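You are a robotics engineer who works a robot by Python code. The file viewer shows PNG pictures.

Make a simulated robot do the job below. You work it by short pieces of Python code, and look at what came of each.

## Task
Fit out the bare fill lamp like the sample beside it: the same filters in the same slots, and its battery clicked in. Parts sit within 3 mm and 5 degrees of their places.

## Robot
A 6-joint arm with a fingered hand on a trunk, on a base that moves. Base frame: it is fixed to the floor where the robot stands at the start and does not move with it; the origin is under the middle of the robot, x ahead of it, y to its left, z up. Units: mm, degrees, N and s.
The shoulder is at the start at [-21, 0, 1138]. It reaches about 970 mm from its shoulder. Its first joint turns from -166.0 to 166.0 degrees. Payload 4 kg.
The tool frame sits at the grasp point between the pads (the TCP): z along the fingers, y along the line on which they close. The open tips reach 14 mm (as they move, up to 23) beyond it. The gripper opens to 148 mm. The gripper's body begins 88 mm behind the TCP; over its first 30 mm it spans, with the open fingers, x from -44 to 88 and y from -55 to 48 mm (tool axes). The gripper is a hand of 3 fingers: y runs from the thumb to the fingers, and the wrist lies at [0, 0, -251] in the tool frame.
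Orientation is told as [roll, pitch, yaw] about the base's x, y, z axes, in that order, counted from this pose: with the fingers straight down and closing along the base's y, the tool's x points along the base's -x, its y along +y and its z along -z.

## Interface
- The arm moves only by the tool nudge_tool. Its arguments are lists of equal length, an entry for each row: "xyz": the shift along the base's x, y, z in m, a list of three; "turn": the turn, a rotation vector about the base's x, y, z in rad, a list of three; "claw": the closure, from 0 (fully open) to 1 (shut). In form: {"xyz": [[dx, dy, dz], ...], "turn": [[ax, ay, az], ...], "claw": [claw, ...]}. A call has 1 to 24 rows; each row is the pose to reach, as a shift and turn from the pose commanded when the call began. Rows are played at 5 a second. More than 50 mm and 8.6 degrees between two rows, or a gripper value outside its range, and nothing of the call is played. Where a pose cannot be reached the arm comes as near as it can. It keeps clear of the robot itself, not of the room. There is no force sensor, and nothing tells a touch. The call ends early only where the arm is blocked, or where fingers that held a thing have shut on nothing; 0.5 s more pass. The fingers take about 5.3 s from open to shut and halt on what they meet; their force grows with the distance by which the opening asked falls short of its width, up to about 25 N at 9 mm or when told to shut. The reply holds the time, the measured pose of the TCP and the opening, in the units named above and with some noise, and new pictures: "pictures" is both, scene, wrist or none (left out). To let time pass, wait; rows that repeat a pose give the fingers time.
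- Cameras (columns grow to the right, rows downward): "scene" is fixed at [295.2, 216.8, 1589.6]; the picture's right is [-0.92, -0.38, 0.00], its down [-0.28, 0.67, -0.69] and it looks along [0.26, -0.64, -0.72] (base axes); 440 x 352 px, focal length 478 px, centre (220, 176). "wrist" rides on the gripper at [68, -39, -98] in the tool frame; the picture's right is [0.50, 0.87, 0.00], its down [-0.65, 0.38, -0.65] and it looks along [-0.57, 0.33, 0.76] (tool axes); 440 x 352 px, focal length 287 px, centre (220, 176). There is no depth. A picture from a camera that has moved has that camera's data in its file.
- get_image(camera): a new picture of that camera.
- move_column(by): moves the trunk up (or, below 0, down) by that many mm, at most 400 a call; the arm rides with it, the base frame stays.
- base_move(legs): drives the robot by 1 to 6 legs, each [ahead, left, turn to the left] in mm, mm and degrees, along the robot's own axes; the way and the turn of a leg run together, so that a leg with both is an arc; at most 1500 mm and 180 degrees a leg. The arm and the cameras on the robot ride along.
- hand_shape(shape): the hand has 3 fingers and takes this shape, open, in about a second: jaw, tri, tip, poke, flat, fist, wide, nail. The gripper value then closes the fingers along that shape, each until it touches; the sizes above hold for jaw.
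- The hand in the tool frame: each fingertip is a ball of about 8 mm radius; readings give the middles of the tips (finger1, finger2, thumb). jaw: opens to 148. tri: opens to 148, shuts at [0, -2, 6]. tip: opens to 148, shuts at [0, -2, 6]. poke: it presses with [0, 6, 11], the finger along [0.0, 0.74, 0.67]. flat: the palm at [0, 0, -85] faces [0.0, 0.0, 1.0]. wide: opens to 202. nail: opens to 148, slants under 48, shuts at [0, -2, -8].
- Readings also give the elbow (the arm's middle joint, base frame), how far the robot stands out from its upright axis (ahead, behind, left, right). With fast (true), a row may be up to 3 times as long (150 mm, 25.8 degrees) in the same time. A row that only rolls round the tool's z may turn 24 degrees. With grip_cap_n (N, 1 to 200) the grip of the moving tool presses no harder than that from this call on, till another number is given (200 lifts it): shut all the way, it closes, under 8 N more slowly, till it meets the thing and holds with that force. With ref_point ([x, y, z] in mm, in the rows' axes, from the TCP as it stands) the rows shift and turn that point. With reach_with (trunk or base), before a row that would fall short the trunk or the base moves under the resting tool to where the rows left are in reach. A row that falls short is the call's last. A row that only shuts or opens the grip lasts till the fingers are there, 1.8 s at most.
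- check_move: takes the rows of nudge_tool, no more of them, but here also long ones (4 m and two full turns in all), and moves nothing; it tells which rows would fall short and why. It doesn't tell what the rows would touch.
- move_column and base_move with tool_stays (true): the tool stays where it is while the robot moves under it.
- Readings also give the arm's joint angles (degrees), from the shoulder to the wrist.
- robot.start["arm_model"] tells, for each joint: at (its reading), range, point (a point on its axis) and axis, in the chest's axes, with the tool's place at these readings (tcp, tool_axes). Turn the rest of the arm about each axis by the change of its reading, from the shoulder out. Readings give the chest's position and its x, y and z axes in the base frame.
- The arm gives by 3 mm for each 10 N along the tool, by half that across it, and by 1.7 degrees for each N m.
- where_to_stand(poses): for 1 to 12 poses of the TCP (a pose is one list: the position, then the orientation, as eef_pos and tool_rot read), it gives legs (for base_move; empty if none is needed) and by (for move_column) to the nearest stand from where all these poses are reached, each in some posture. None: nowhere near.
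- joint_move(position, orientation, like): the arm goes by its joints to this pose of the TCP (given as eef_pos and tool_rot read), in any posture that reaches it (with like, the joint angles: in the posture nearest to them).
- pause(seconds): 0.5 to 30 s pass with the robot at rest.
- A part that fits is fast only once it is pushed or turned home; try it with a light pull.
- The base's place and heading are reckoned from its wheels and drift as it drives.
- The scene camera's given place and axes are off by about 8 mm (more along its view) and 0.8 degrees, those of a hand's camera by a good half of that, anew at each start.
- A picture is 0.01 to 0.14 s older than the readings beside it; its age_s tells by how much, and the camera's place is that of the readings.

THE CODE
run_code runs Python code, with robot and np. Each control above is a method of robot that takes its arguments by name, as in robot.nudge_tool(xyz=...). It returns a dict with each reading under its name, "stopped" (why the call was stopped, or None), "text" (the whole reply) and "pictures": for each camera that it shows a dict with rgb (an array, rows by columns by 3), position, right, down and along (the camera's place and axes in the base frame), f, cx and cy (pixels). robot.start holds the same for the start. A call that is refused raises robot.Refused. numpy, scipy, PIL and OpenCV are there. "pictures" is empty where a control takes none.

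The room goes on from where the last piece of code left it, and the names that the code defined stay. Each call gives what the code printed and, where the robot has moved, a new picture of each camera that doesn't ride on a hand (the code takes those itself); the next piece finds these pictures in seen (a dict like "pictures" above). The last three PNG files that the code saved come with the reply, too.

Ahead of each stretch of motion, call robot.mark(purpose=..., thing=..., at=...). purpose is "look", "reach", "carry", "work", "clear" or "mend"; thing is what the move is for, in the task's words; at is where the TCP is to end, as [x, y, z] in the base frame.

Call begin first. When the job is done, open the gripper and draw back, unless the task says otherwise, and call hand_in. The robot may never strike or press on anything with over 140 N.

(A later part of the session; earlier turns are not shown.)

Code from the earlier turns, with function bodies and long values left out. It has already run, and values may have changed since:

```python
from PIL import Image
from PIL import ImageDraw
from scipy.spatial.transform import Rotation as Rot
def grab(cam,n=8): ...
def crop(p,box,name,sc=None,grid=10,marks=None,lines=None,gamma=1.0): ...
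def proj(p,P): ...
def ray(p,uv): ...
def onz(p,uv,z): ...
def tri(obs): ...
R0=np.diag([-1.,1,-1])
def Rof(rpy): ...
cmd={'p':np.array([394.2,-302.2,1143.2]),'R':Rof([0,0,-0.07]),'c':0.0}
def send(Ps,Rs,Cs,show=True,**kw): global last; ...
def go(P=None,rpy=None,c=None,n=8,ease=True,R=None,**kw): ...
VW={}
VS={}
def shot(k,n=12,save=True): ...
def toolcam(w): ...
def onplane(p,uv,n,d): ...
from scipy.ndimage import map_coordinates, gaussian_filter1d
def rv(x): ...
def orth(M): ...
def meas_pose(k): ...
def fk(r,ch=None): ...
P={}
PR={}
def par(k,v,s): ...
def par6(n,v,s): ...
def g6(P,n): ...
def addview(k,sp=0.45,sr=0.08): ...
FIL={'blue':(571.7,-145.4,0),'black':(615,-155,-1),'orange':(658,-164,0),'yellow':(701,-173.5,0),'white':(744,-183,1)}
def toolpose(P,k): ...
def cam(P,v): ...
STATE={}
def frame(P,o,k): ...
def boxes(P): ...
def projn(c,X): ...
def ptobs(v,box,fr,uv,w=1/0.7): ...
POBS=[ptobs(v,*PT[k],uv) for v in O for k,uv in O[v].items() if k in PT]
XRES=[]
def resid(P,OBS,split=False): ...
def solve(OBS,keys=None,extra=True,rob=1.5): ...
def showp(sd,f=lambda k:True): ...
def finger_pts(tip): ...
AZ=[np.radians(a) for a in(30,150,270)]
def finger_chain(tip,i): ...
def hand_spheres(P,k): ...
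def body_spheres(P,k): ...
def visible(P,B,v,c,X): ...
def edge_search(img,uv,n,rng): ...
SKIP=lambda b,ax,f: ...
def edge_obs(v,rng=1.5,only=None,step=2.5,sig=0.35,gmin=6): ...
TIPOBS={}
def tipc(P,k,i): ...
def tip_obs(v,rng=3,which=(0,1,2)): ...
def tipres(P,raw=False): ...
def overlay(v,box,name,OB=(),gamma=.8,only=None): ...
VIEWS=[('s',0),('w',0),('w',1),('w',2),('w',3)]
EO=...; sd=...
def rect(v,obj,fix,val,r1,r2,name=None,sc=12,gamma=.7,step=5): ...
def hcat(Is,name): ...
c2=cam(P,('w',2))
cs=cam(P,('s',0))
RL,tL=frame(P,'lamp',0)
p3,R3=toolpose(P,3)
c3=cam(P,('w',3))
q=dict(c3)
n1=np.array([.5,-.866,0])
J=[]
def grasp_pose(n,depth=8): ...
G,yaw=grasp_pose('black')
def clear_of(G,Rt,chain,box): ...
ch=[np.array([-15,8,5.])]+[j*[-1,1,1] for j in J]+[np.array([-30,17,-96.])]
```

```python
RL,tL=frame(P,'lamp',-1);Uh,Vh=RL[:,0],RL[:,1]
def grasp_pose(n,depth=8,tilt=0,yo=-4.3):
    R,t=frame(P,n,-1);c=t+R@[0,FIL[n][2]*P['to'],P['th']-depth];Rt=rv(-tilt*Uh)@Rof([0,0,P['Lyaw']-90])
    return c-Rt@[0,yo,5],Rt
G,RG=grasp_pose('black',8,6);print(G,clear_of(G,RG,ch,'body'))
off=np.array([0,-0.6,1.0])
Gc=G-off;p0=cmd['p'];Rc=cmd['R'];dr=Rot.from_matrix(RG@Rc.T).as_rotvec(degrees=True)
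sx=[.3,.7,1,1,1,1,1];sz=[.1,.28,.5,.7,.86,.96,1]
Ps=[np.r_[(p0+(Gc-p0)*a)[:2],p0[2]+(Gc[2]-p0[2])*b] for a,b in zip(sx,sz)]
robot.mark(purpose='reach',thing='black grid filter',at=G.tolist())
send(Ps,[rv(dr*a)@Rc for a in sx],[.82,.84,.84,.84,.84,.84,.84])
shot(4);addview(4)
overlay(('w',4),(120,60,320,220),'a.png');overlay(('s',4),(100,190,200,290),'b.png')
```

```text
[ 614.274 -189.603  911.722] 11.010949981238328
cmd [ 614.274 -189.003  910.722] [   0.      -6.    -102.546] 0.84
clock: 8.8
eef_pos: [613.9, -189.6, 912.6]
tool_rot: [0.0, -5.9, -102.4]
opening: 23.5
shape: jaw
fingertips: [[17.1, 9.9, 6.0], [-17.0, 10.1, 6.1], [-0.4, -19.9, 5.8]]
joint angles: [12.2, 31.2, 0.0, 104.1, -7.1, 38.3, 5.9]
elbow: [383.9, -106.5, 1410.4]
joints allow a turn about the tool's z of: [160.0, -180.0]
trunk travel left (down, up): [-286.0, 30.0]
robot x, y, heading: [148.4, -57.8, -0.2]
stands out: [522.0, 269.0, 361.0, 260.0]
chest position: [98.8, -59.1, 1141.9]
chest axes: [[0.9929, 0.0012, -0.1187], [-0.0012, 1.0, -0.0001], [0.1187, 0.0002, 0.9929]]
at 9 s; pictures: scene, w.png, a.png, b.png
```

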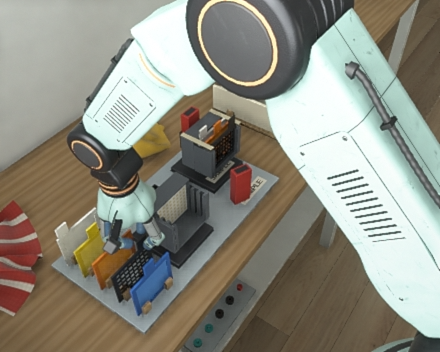

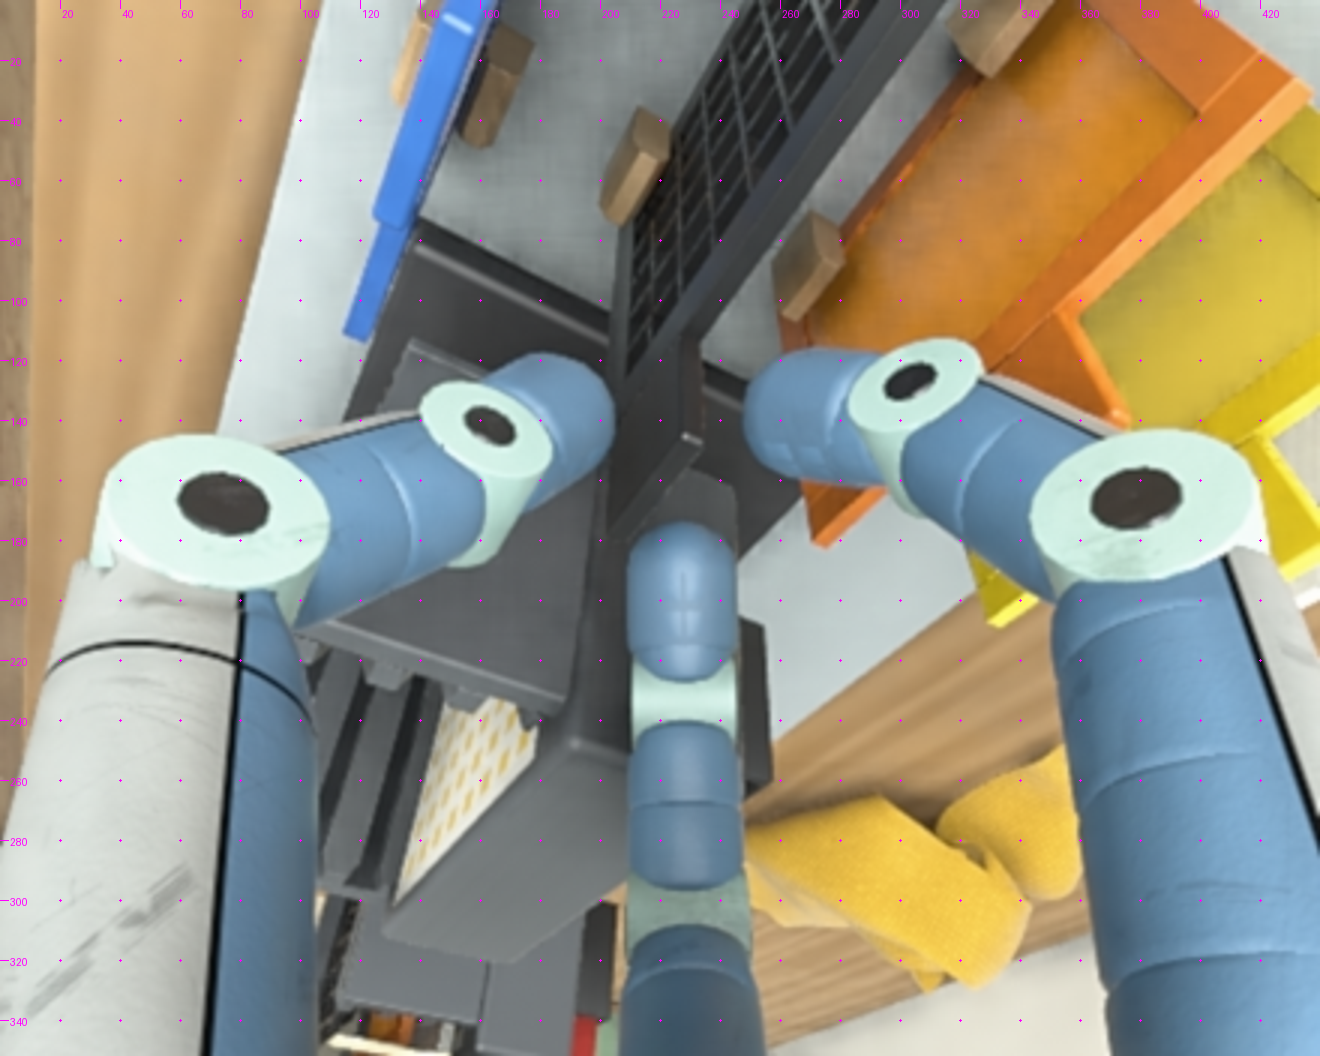

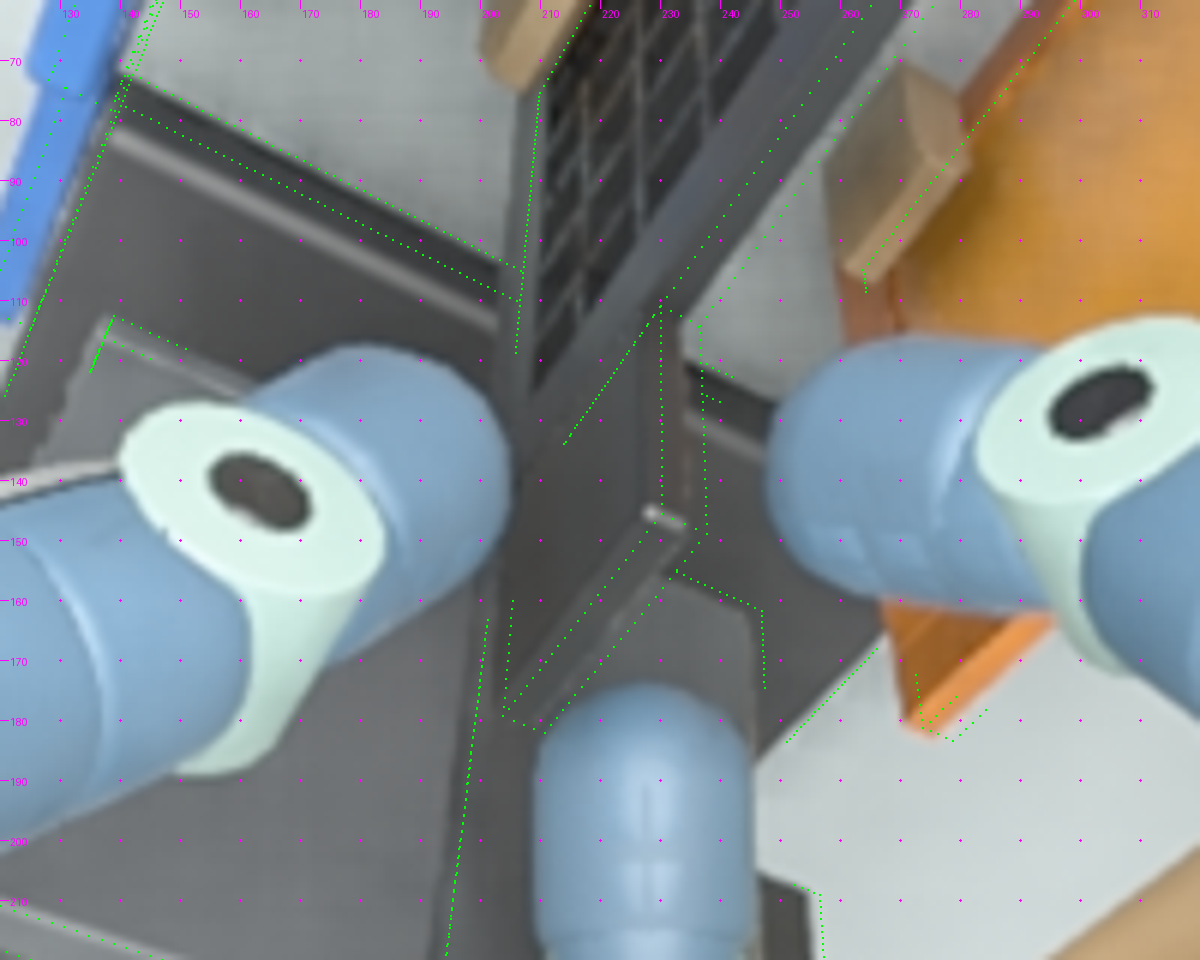

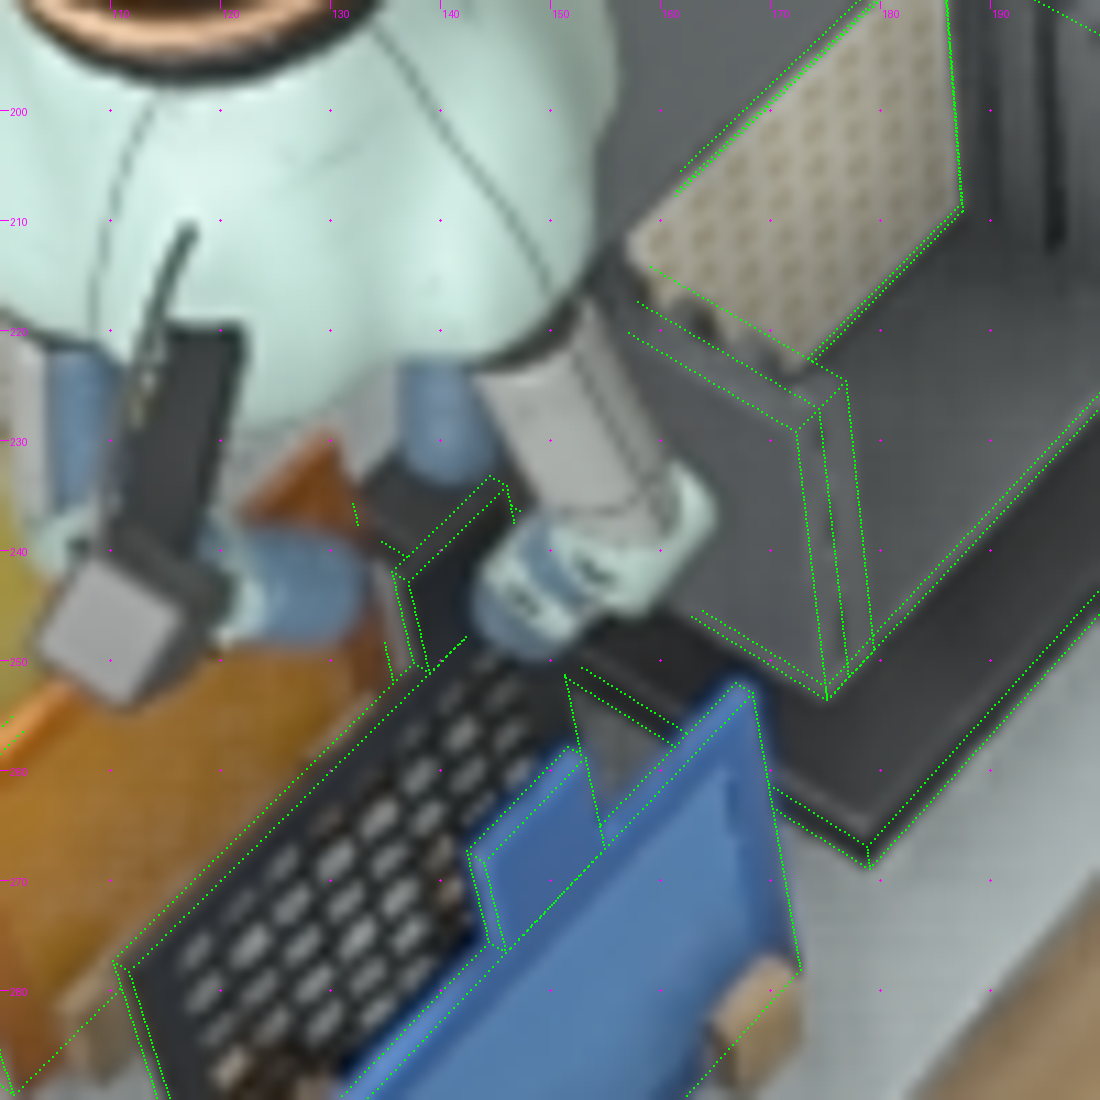

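```python
def vkeys(k): return ['v%s.%s'%(k,a) for a in('x','y','z','rx','ry','rz')]
def okeys(n): return ['%s.%s'%(n,a) for a in('x','y','z','rx','ry','rz')]
def localize(k,only=None,rngs=(4,2.5,1.5,1)):
    for rng in rngs:
        E=edge_obs(('w',k),rng,only=only);sd=solve(E,vkeys(k),extra=False)
    showp(sd);return E
for k in(1,2,3,4):
    for a in vkeys(k)[:3]:PR[a]=(0,.7)
    for a in vkeys(k)[3:]:PR[a]=(0,.12)
P['bh']=10;PR['bh']=(10,1)
localize(4)
TIPOBS.clear();VIEWS.append(('w',4))
for rng,tr in((1.3,3),(1.0,2)):
    EO=sum([edge_obs(v,rng) for v in VIEWS],[])
    for k in(1,4):tip_obs(('w',k),tr)
    tip_obs(('s',0),tr/1.5,(1,));tip_obs(('s',1),tr/1.5,(0,1));tip_obs(('s',4),tr/1.5)
    sd=solve(EO+[o[:5]+(o[5]*.4,) for o in POBS])
showp(sd)
print([(k,e.mean().round(2),e.std().round(2)) for k,e in zip(TIPOBS,tipres(P,True))])
def tab_in_tool(n,k):
    p,Rt=toolpose(P,k);R,t=frame(P,n,k);return Rt.T@(t+R@[0,FIL[n][2]*P['to'],P['th']-8]-p)
print(tab_in_tool('black',4),toolpose(P,4)[0])
overlay(('w',4),(0,0,440,352),'a.png',EO)
```

```text
n 487 median px 0.26 rms 1.597
n 537 median px 0.403 rms 0.774
n 518 median px 0.41 rms 0.67
n 421 median px 0.304 rms 0.425
v4.x=1.46(0.04), v4.y=0.31(0.05), v4.z=-0.00(0.07), v4.rx=0.02(0.04), v4.ry=-0.06(0.04), v4.rz=0.01(0.03)
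n 3044 median px 0.172 rms 0.383
n 3002 median px 0.157 rms 0.321
sc.x=-6.83(1.67), sc.y=4.15(2.30), sc.z=-5.81(2.57), sc.rx=-0.43(0.09), sc.ry=-0.20(0.08), sc.rz=0.26(0.13), sc.f=477.95(1.73), wc.x=-2.17(0.30), wc.y=-2.17(0.30), wc.z=1.25(0.46), wc.rx=-0.46(0.06), wc.ry=0.36(0.06), wc.rz=0.75(0.12), wc.f=288.34(0.49), v1.x=0.66(0.51), v1.y=-0.28(0.53), v1.z=-0.01(0.46), v1.rx=0.06(0.08), v1.ry=-0.12(0.07), v1.rz=0.01(0.07), v2.x=-0.77(0.41), v2.y=1.02(0.42), v2.z=-0.52(0.38), v2.rx=0.01(0.08), v2.ry=-0.03(0.08), v2.rz=0.05(0.07), v3.x=-0.59(0.41), v3.y=-0.54(0.41), v3.z=0.30(0.38), v3.rx=0.09(0.07), v3.ry=0.01(0.08), v3.rz=0.02(0.06), v0.x=2.92(0.75), v0.y=-0.04(0.87), v0.z=0.03(0.42), v0.rx=0.06(0.07), v0.ry=0.00(0.06), v0.rz=-0.05(0.09), z0=811.97(0.82), Lx=596.33(0.45), Ly=-283.49(0.46), Lyaw=-12.59(0.14), hw=54.04(0.15), bd=34.73(0.16), zt=119.89(0.38), zb=39.99(0.30), zr=112.59(0.37), rl=45.57(0.17), wi=48.24(0.21), ri=41.50(0.25), ba0=-53.83(0.21), ba1=70.20(0.47), bhw=56.98(0.19), bh=8.26(0.58), led0=47.19(0.39), led1=116.55(0.39), ledw=40.54(0.15), bay1=63.79(0.26), bayw=22.98(0.20), bayz=93.95(0.40), fw=47.33(0.12), fh=79.18(0.31), ft=1.82(0.04), tw=11.52(0.05), th=103.03(0.37), tt=1.74(0.04), to=31.61(0.14), Bx=514.06(0.66), By=-427.62(0.67), Byaw=-34.71(0.95), Bt=10.35(0.32), Bw=18.88(0.16), Bh=88.78(0.93), blue.x=569.93(0.49), blue.y=-147.72(0.43), blue.yaw=-12.74(0.16), blue.lean=1.90(0.09), black.x=613.66(0.52), black.y=-157.74(0.46), black.yaw=-12.87(0.16), black.lean=1.68(0.12), orange.x=658.64(0.58), orange.y=-167.64(0.49), orange.yaw=-12.84(0.17), orange.lean=0.76(0.14), yellow.x=701.35(0.85), yellow.y=-177.34(0.56), yellow.yaw=-12.80(0.20), yellow.lean=1.30(0.42), white.x=744.01(0.82), white.y=-186.44(0.61), white.yaw=-12.55(0.31), white.lean=2.09(0.33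), rho=9.01(0.15), dl=-1.82(0.41), v4.x=0.92(0.42), v4.y=0.18(0.43), v4.z=0.28(0.43), v4.rx=0.08(0.07), v4.ry=0.06(0.07), v4.rz=-0.01(0.07)
[((('w', 1), 0), np.float64(-0.44), np.float64(0.11)), ((('w', 1), 1), np.float64(0.15), np.float64(0.14)), ((('w', 1), 2), np.float64(-0.17), np.float64(0.17)), ((('w', 4), 0), np.float64(0.19), np.float64(0.23)), ((('w', 4), 1), np.float64(0.05), np.float64(0.15)), ((('w', 4), 2), np.float64(0.13), np.float64(0.27)), ((('s', 0), 1), np.float64(-0.22), np.float64(0.51)), ((('s', 1), 0), np.float64(0.08), np.float64(0.45)), ((('s', 1), 1), np.float64(0.27), np.float64(0.83)), ((('s', 4), 0), np.float64(-0.16), np.float64(0.59)), ((('s', 4), 1), np.float64(-0.3), np.float64(0.7)), ((('s', 4), 2), np.float64(-0.03), np.float64(0.36))]
[ 0.033 -5.12   6.275] [ 614.473 -189.69   913.197]
at 9 s; pictures: a.png
```

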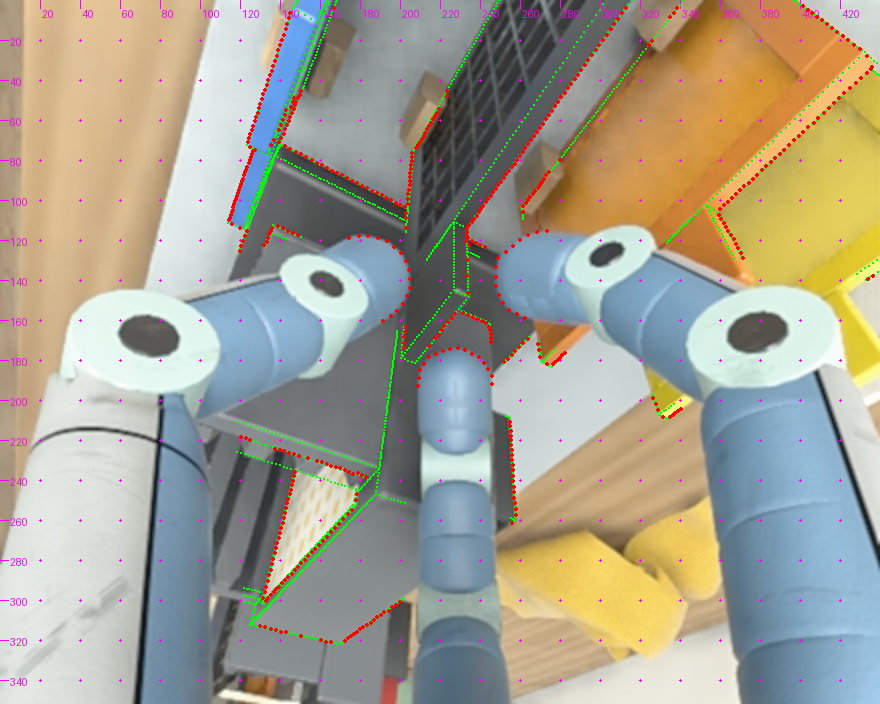

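```python
robot.mark(purpose='reach',thing='black grid filter',at=(cmd['p']-2.3*Uh).tolist())
Pn=cmd['p']-2.3*Uh+[0,0,-0.5]
send([Pn,Pn],[cmd['R']]*2,[.87,1.0],grip_cap_n=15)
shot(5);addview(5,.7,.12)
overlay(('w',5),(120,60,320,220),'a.png')
```

```text
cmd [ 612.029 -188.504  910.222] [   0.      -6.    -102.546] 1.0
clock: 11.6
eef_pos: [612.7, -189.7, 911.4]
tool_rot: [-0.1, -5.8, -102.4]
opening: 5.0
shape: jaw
fingertips: [[5.2, 1.3, 5.6], [-5.9, 2.3, 4.6], [0.5, -12.5, 4.9]]
joint angles: [12.3, 31.0, 0.0, 104.6, -7.1, 37.9, 5.9]
elbow: [382.9, -104.9, 1409.1]
joints allow a turn about the tool's z of: [160.0, -180.0]
trunk travel left (down, up): [-286.0, 30.0]
robot x, y, heading: [148.4, -57.8, -0.2]
stands out: [520.0, 269.0, 361.0, 260.0]
chest position: [98.8, -59.3, 1141.9]
chest axes: [[0.9929, 0.0011, -0.1188], [-0.0011, 1.0, 0.0], [0.1188, 0.0001, 0.9929]]
at 12 s; pictures: scene, w.png, a.png
```

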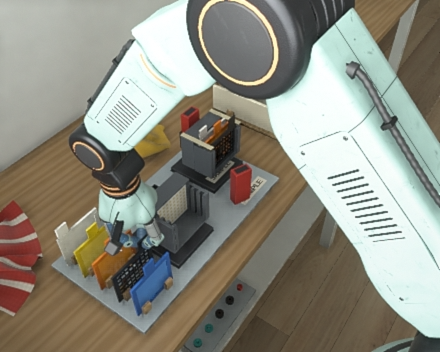

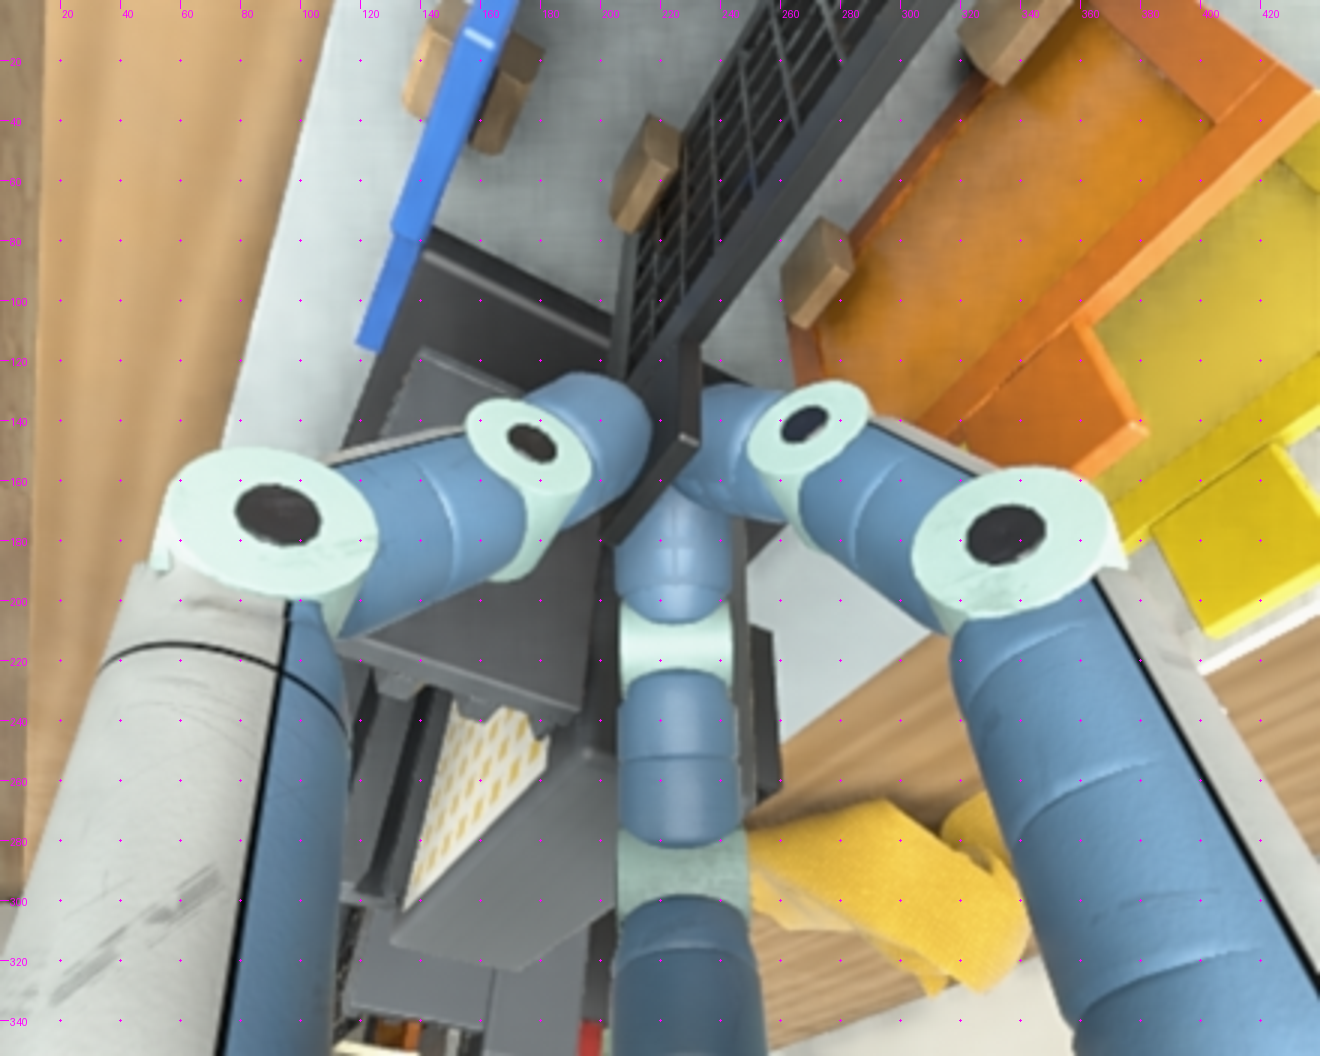

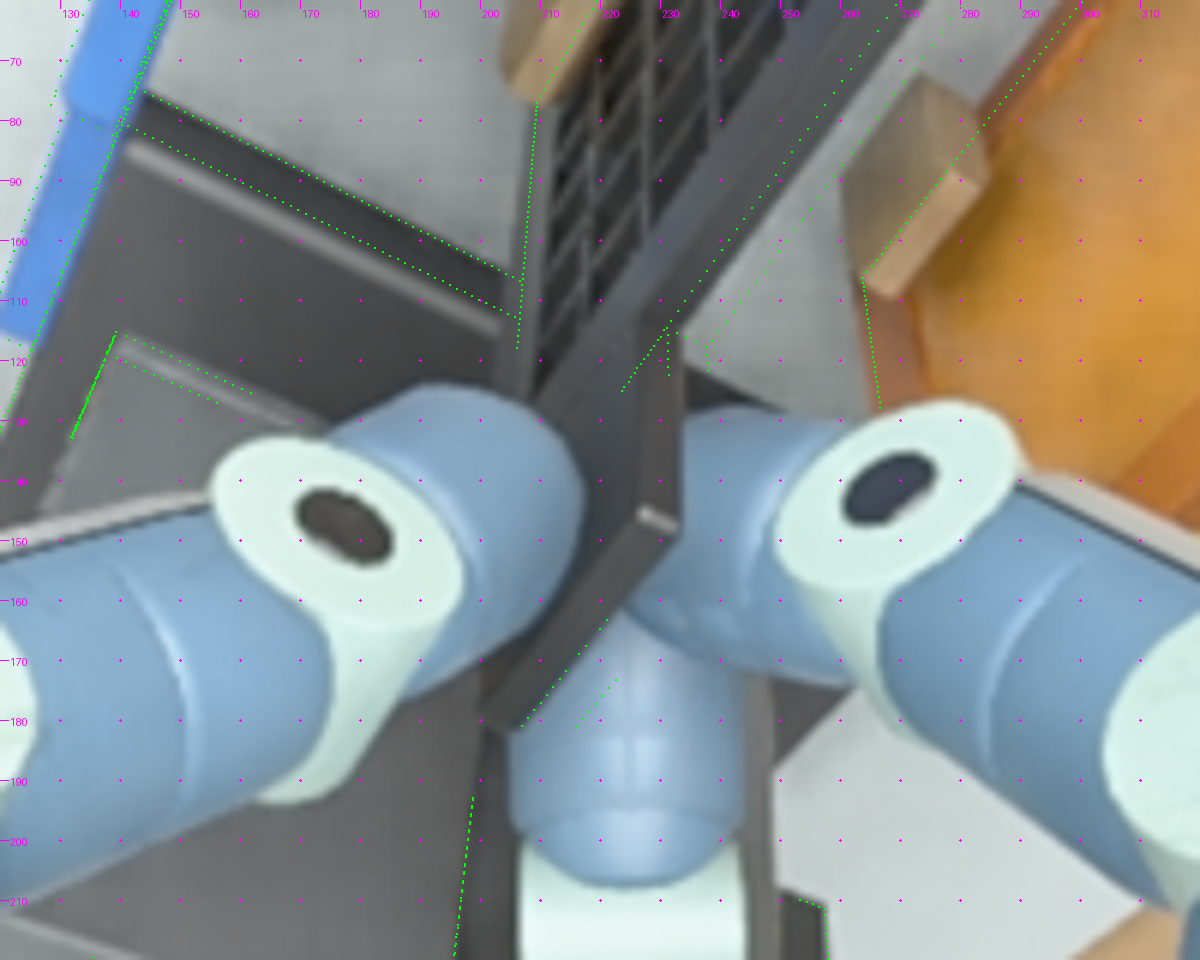

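```python
E=localize(5,only=lambda b:not b.startswith('black'))
RL,tL=frame(P,'lamp',-1);Uh,Vh=RL[:,0],RL[:,1]
p5,R5=toolpose(P,5);tabL=(p5+R5@[0,-5.3,5]-tL)@RL;print(p5,tabL)
from scipy.interpolate import PchipInterpolator
def path(way,n,R=None,c=None,rs=(0,1),cs=(0,1),**kw):
    W=np.array([cmd['p']]+list(way),float);s=np.r_[0,np.cumsum(np.linalg.norm(np.diff(W,axis=0),axis=1))];s/=s[-1]
    t=np.arange(1,n+1)/n;a=(0.5-0.5*np.cos(np.pi*t))*0.75+0.25*t
    Ps=PchipInterpolator(s,W)(a);R=cmd['R'] if R is None else R;c=cmd['c'] if c is None else c
    dr=Rot.from_matrix(R@cmd['R'].T).as_rotvec(degrees=True)
    f=lambda x,r:np.clip((x-r[0])/(r[1]-r[0]),0,1)
    return send(list(Ps),[rv(dr*f(x,rs))@cmd['R'] for x in a],[cmd['c']+(c-cmd['c'])*f(x,cs) for x in t],**kw)
d=(-36-tabL[0])*Uh+(-P['to']-tabL[1])*Vh;p0=cmd['p'];Z=np.array([0,0,1.])
robot.mark(purpose='carry',thing='black grid filter',at=(p0+d+43*Z).tolist())
path([p0+50*Z,p0+105*Z,p0+132*Z+d*.1,p0+139*Z+d*.35,p0+134*Z+d*.8,p0+d+122*Z],18)
shot(6);addview(6,.7,.12)
crop(VS[6],(130,110,250,260),'a.png',gamma=.7)
```

```text
n 404 median px 0.167 rms 1.005
n 378 median px 0.13 rms 0.433
n 367 median px 0.133 rms 0.285
n 366 median px 0.109 rms 0.275
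v5.x=-0.10(0.03), v5.y=0.18(0.05), v5.z=0.87(0.06), v5.rx=0.06(0.04), v5.ry=0.08(0.04), v5.rz=-0.06(0.03)
[ 612.189 -189.498  912.052] [-10.322  94.678  95.118]
cmd [ 559.435 -306.151 1032.222] [   0.      -6.    -102.546] 1.0
clock: 15.6
eef_pos: [559.0, -307.9, 1034.2]
tool_rot: [-0.1, -6.3, -102.3]
opening: 5.1
shape: jaw
fingertips: [[5.2, 1.3, 5.6], [-5.9, 2.3, 4.6], [0.5, -12.5, 4.9]]
joint angles: [27.9, 18.8, 0.0, 102.5, -3.8, 51.2, -13.0]
elbow: [307.2, -129.9, 1459.6]
joints allow a turn about the tool's z of: [180.0, -160.0]
trunk travel left (down, up): [-286.0, 30.0]
robot x, y, heading: [148.4, -57.8, -0.2]
stands out: [474.0, 269.0, 361.0, 294.0]
chest position: [98.8, -59.3, 1141.9]
chest axes: [[0.9929, 0.0011, -0.1187], [-0.0011, 1.0, 0.0001], [0.1187, 0.0001, 0.9929]]
at 16 s; pictures: scene, w.png, a.png
```

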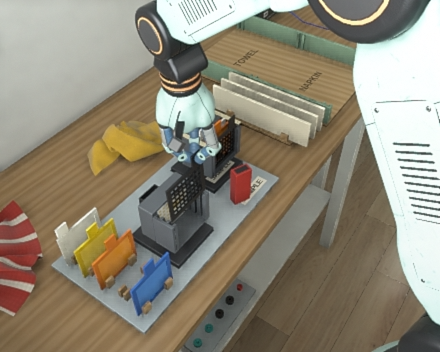

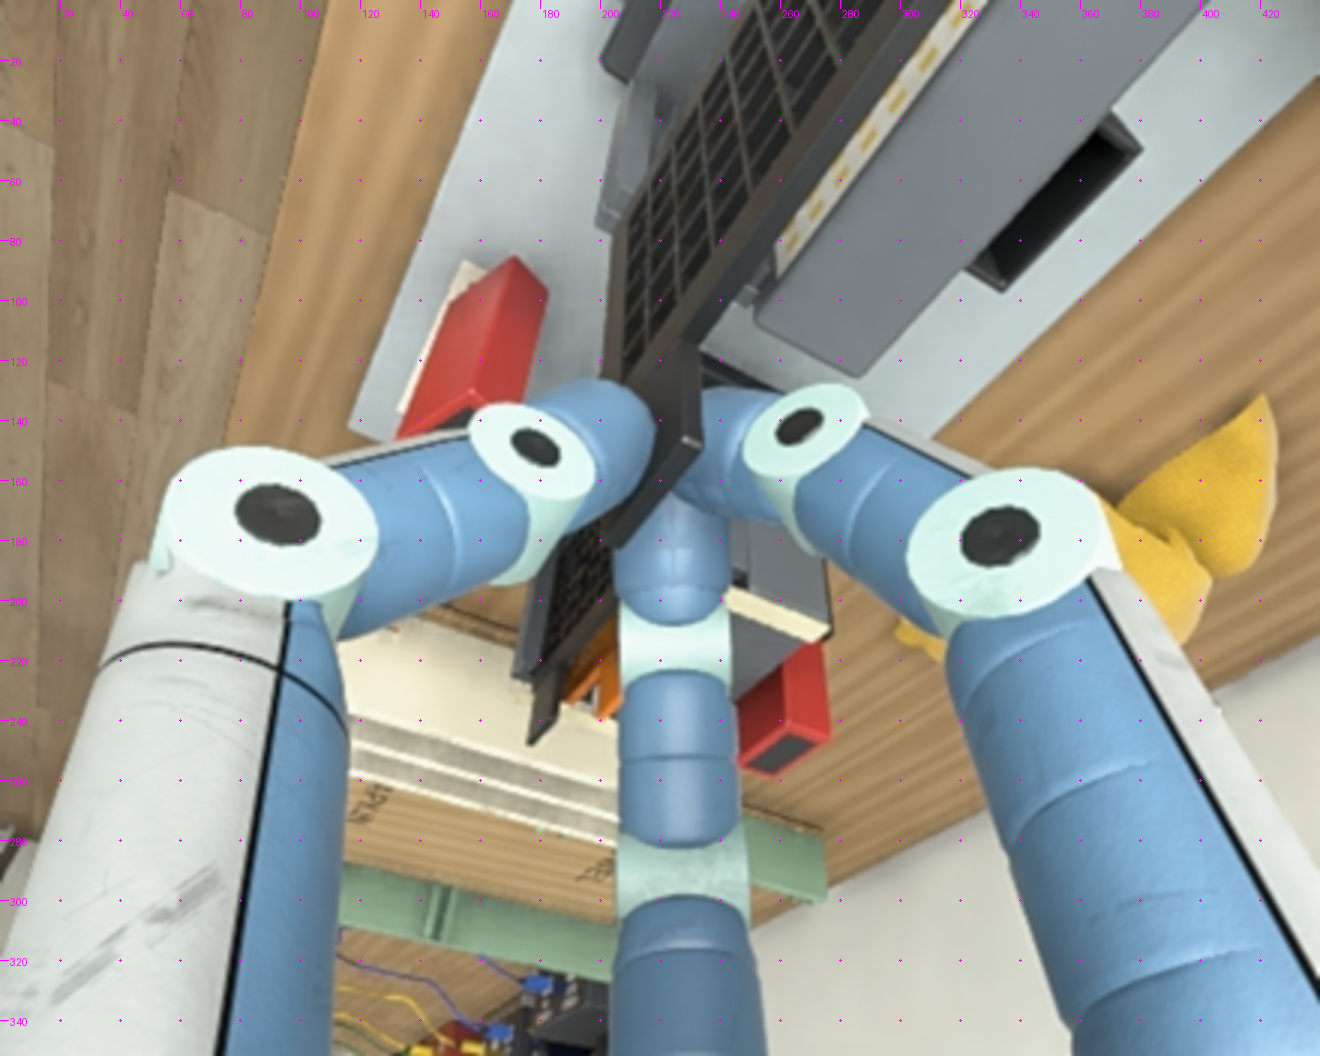

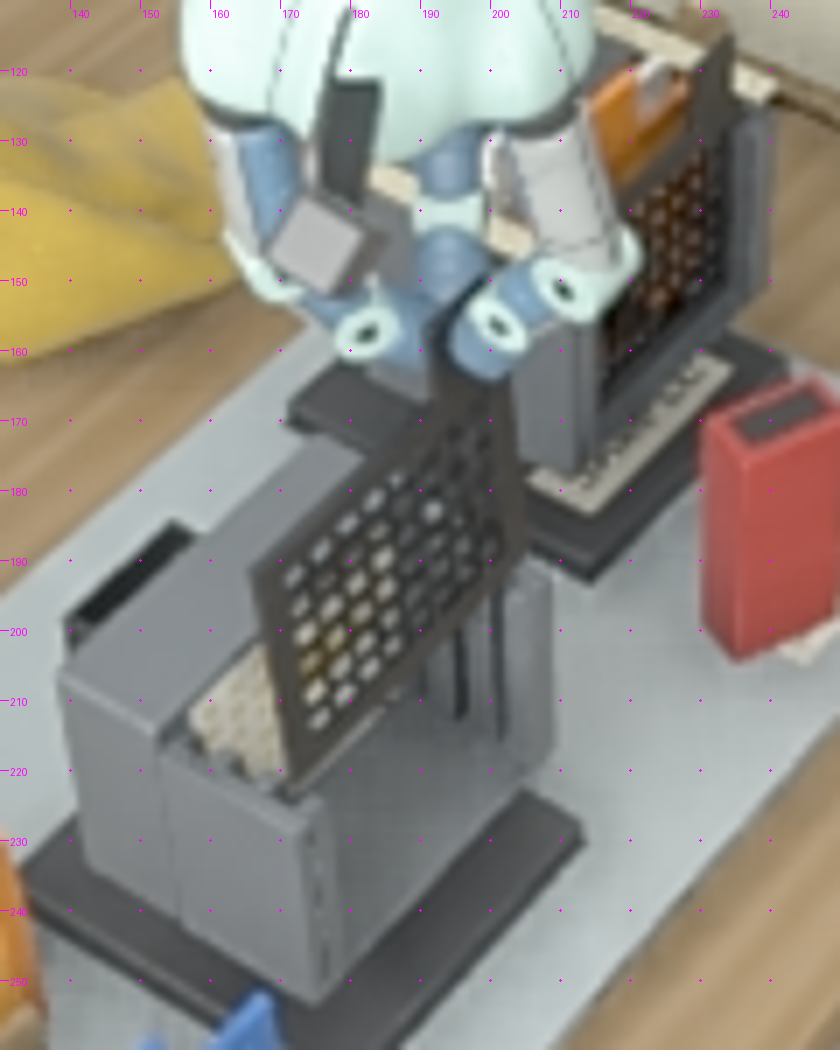

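```python
LAMPB=('body','base','w-','w+','r-','r+','floor','led','bay')
def fit_held(n,k,init,pts=(),rngs=(4,2.5,1.5,1),sig=(5,5,5,3,3,3),ref=None):
    h='h%s%s'%(n,k);STATE[(n,k)]=('lamp',h);par6(h,init,sig)
    ref=ref or (lambda b:b in LAMPB or (b=='bat' and n!='bat'))
    localize(k,only=ref)
    PO=[ptobs(*a) for a in pts]
    if PO: solve(PO,okeys(h),extra=False)
    for rng in rngs:
        E=edge_obs(('w',k),rng,only=lambda b:b in(n,n+'T'),gmin=4)+edge_obs(('s',k),max(1,rng/2),only=lambda b:b in(n,n+'T'),gmin=4)
        sd=solve(E+PO,okeys(h),extra=False)
    showp(sd)
    t,r=g6(P,h);w=P['fw'] if n!='bat' else P['Bw']
    print('bottom corners',t+rv(r)@[0,-w,0],t+rv(r)@[0,w,0])
    return E
E=fit_held('black',6,[-36,0,123,0,0,0])
overlay(('w',6),(180,0,330,190),'a.png',E,gamma=.6);overlay(('s',6),(150,140,220,235),'b.png',E,gamma=.6);crop(VW[6],(185,45,235,95),'c.png',gamma=.6,grid=5)
```

```text
n 255 median px 0.206 rms 0.321
n 259 median px 0.169 rms 0.352
n 258 median px 0.197 rms 0.317
n 257 median px 0.182 rms 0.312
v6.x=0.16(0.22), v6.y=1.20(0.24), v6.z=-1.59(0.22), v6.rx=0.13(0.07), v6.ry=-0.01(0.07), v6.rz=0.19(0.05)
n 154 median px 1.053 rms 1.639
n 146 median px 0.443 rms 0.846
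n 135 median px 0.328 rms 0.478
n 132 median px 0.204 rms 0.396
hblack6.x=-37.43(0.27), hblack6.y=1.42(0.74), hblack6.z=118.11(0.95), hblack6.rx=1.43(0.42), hblack6.ry=1.15(0.17), hblack6.rz=0.31(0.25)
bottom corners [-37.189 -45.895 116.925] [-37.673  48.737 119.286]
at 16 s; pictures: a.png, b.png, c.png
```

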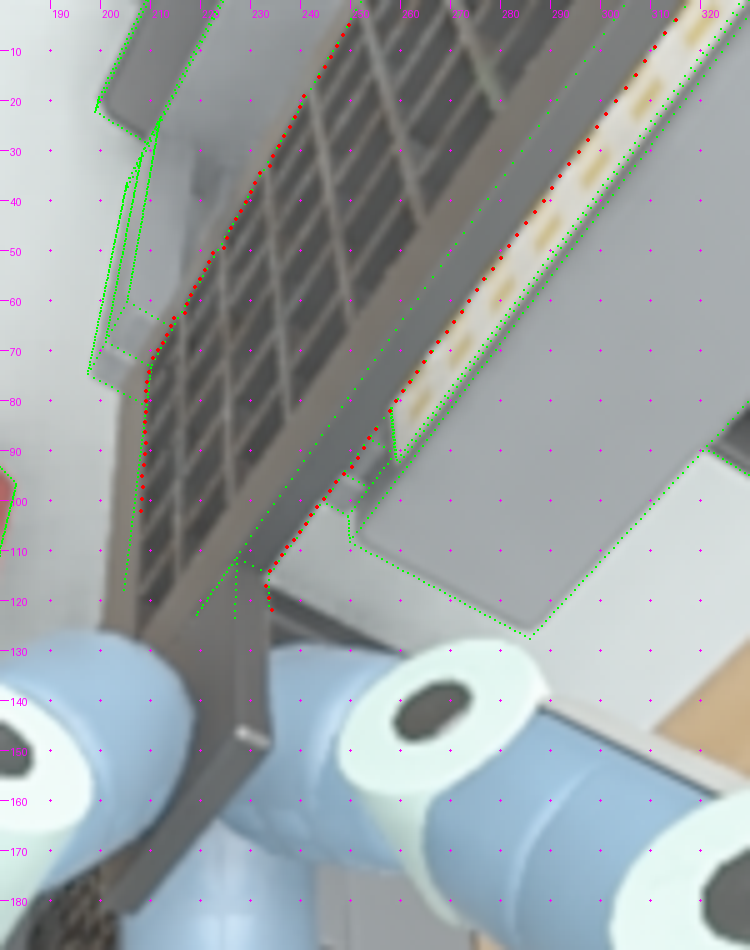

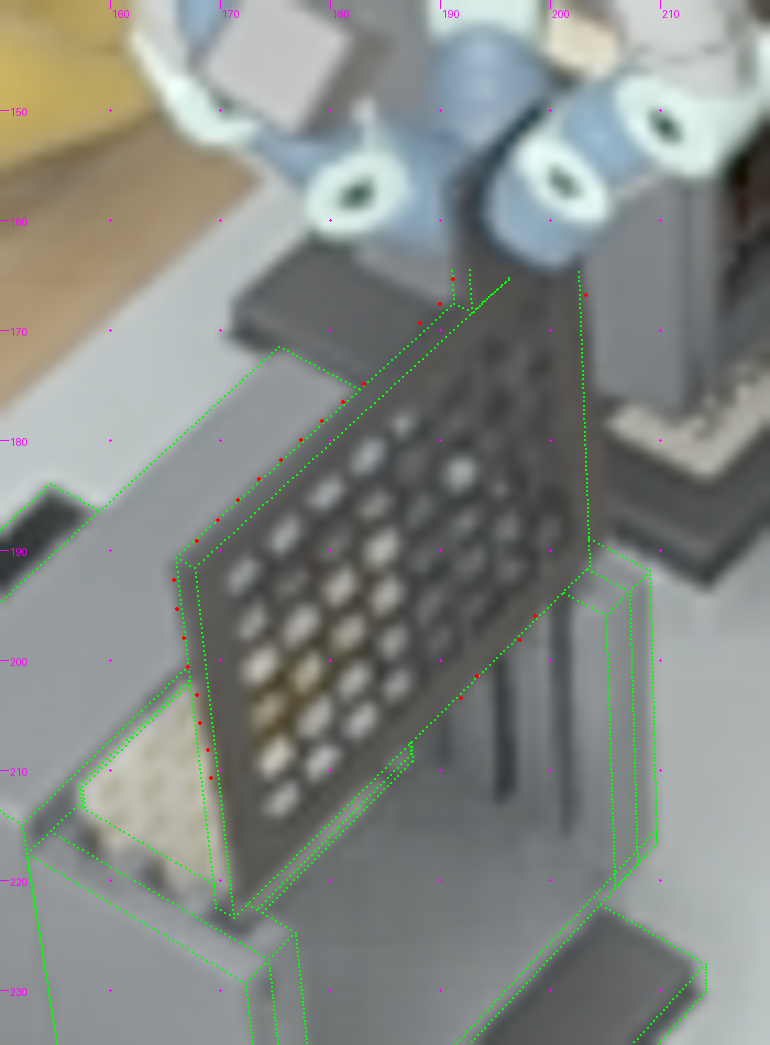

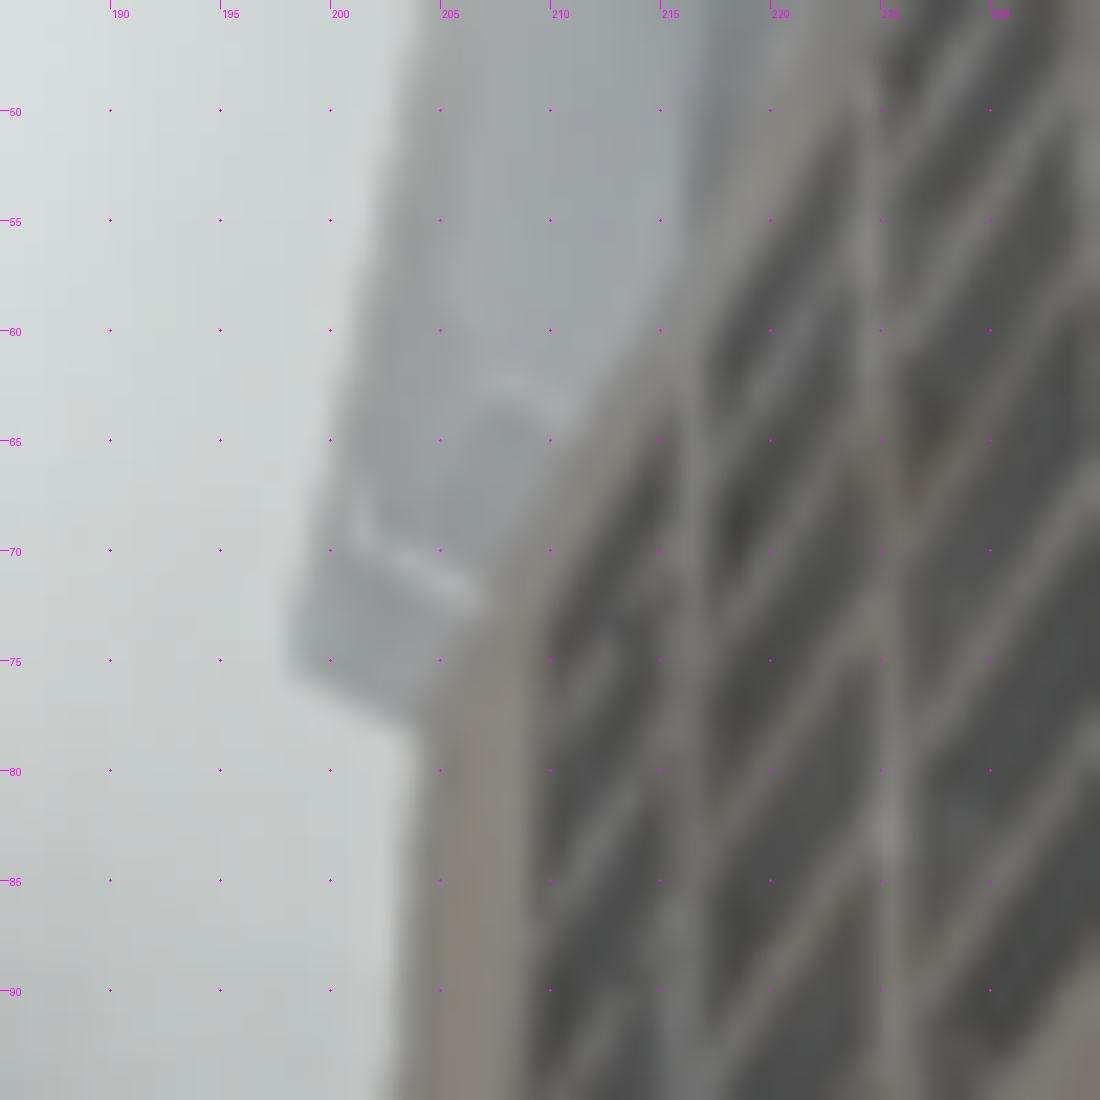

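```python
v=('w',6)
pts6=[(v,'black',(0,0,0),(204.0,77.0)),(v,'blackT',(0,1,1),(226.7,145.5)),(v,'blackT',(1,1,1),(234,149)),(v,'blackT',(1,0,1),(206.5,183)),(v,'blackT',(1,1,0),(233,114.5)),(('s',6),'black',(1,1,1),(165.4,191))]
E=fit_held('black',6,[-36,0,123,0,0,0],pts6,rngs=(1.3,1.2,1))
VIEWS+=[('w',6)]
for k in(6,):
    for a in vkeys(k)[:3]:PR[a]=(0,.7)
for rng in(1.2,1.0):
    EO=sum([edge_obs(v,rng) for v in VIEWS],[])+edge_obs(('s',6),1,only=lambda b:b.startswith('black'),gmin=4)
    sd=solve(EO+[o[:5]+(o[5]*.4,) for o in POBS]+[ptobs(*a) for a in pts6])
showp(sd)
overlay(('w',6),(180,0,330,190),'a.png',EO,gamma=.6);overlay(('s',6),(150,140,220,235),'b.png',EO,gamma=.6);overlay(('w',6),(185,45,235,95),'c.png',gamma=.6)
```

```text
n 259 median px 0.204 rms 0.337
n 259 median px 0.196 rms 0.339
n 258 median px 0.198 rms 0.317
n 257 median px 0.184 rms 0.311
v6.x=0.16(0.22), v6.y=1.21(0.24), v6.z=-1.59(0.22), v6.rx=0.13(0.07), v6.ry=-0.01(0.07), v6.rz=0.19(0.05)
n 12 median px 0.54 rms 2.055
n 82 median px 0.191 rms 0.418
n 157 median px 0.142 rms 0.275
n 159 median px 0.103 rms 0.264
hblack6.x=-39.61(0.15), hblack6.y=-1.07(0.40), hblack6.z=120.66(0.46), hblack6.rx=-1.77(0.22), hblack6.ry=2.01(0.11), hblack6.rz=-1.09(0.12)
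bottom corners [-40.477 -48.37  122.134] [-38.735  46.23  119.185]
n 3486 median px 0.154 rms 0.344
n 3420 median px 0.143 rms 0.294
sc.x=-6.12(1.60), sc.y=5.25(2.29), sc.z=-5.27(2.54), sc.rx=-0.48(0.08), sc.ry=-0.17(0.07), sc.rz=0.19(0.12), sc.f=477.71(1.71), wc.x=-2.22(0.29), wc.y=-2.25(0.29), wc.z=1.30(0.46), wc.rx=-0.49(0.06), wc.ry=0.36(0.06), wc.rz=0.74(0.11), wc.f=287.84(0.45), v1.x=0.65(0.49), v1.y=-0.49(0.51), v1.z=0.25(0.44), v1.rx=0.05(0.08), v1.ry=-0.12(0.07), v1.rz=-0.00(0.06), v2.x=-0.68(0.39), v2.y=0.74(0.40), v2.z=-0.21(0.36), v2.rx=-0.01(0.07), v2.ry=0.00(0.07), v2.rz=0.02(0.07), v3.x=-0.57(0.38), v3.y=-0.69(0.38), v3.z=0.43(0.35), v3.rx=-0.00(0.07), v3.ry=-0.05(0.07), v3.rz=-0.03(0.06), v0.x=2.88(0.73), v0.y=-0.27(0.85), v0.z=0.07(0.42), v0.rx=0.06(0.07), v0.ry=-0.00(0.06), v0.rz=-0.05(0.09), z0=812.30(0.79), Lx=596.30(0.40), Ly=-283.77(0.42), Lyaw=-12.63(0.13), hw=54.07(0.14), bd=34.78(0.15), zt=119.95(0.36), zb=39.82(0.28), zr=112.72(0.35), rl=45.58(0.15), wi=48.48(0.21), ri=41.61(0.25), ba0=-53.97(0.19), ba1=70.26(0.45), bhw=57.08(0.18), bh=8.12(0.54), led0=47.16(0.37), led1=116.50(0.37), ledw=40.61(0.14), bay1=63.82(0.22), bayw=23.11(0.11), bayz=94.25(0.36), fw=47.29(0.11), fh=79.23(0.29), ft=1.84(0.04), tw=11.54(0.05), th=102.93(0.35), tt=1.70(0.04), to=31.68(0.13), Bx=513.71(0.54), By=-428.01(0.60), Byaw=-35.57(0.72), Bt=10.32(0.18), Bw=18.81(0.15), Bh=89.05(0.63), blue.x=569.86(0.47), blue.y=-147.81(0.42), blue.yaw=-12.68(0.15), blue.lean=1.97(0.08), black.x=613.23(0.49), black.y=-157.65(0.44), black.yaw=-12.90(0.15), black.lean=2.04(0.10), orange.x=658.19(0.56), orange.y=-167.70(0.46), orange.yaw=-12.80(0.18), orange.lean=1.11(0.15), yellow.x=700.26(0.68), yellow.y=-177.29(0.51), yellow.yaw=-12.79(0.19), yellow.lean=2.17(0.25), white.x=744.10(0.79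), white.y=-186.61(0.58), white.yaw=-12.54(0.31), white.lean=2.21(0.33), rho=9.00(0.15), dl=-1.83(0.41), v4.x=1.03(0.39), v4.y=-0.09(0.40), v4.z=0.49(0.40), v4.rx=0.06(0.07), v4.ry=0.12(0.07), v4.rz=-0.07(0.06), v5.x=-0.00(0.70), v5.y=0.00(0.70), v5.z=0.00(0.70), v5.rx=0.00(0.12), v5.ry=-0.00(0.12), v5.rz=-0.00(0.12), v6.x=-0.14(0.39), v6.y=0.93(0.41), v6.z=-0.95(0.38), v6.rx=0.11(0.08), v6.ry=-0.05(0.08), v6.rz=0.14(0.08), hblack6.x=-39.93(0.25), hblack6.y=-0.78(0.47), hblack6.z=121.55(0.67), hblack6.rx=-1.87(0.23), hblack6.ry=1.89(0.16), hblack6.rz=-1.05(0.15)
at 16 s; pictures: a.png, b.png, c.png
```

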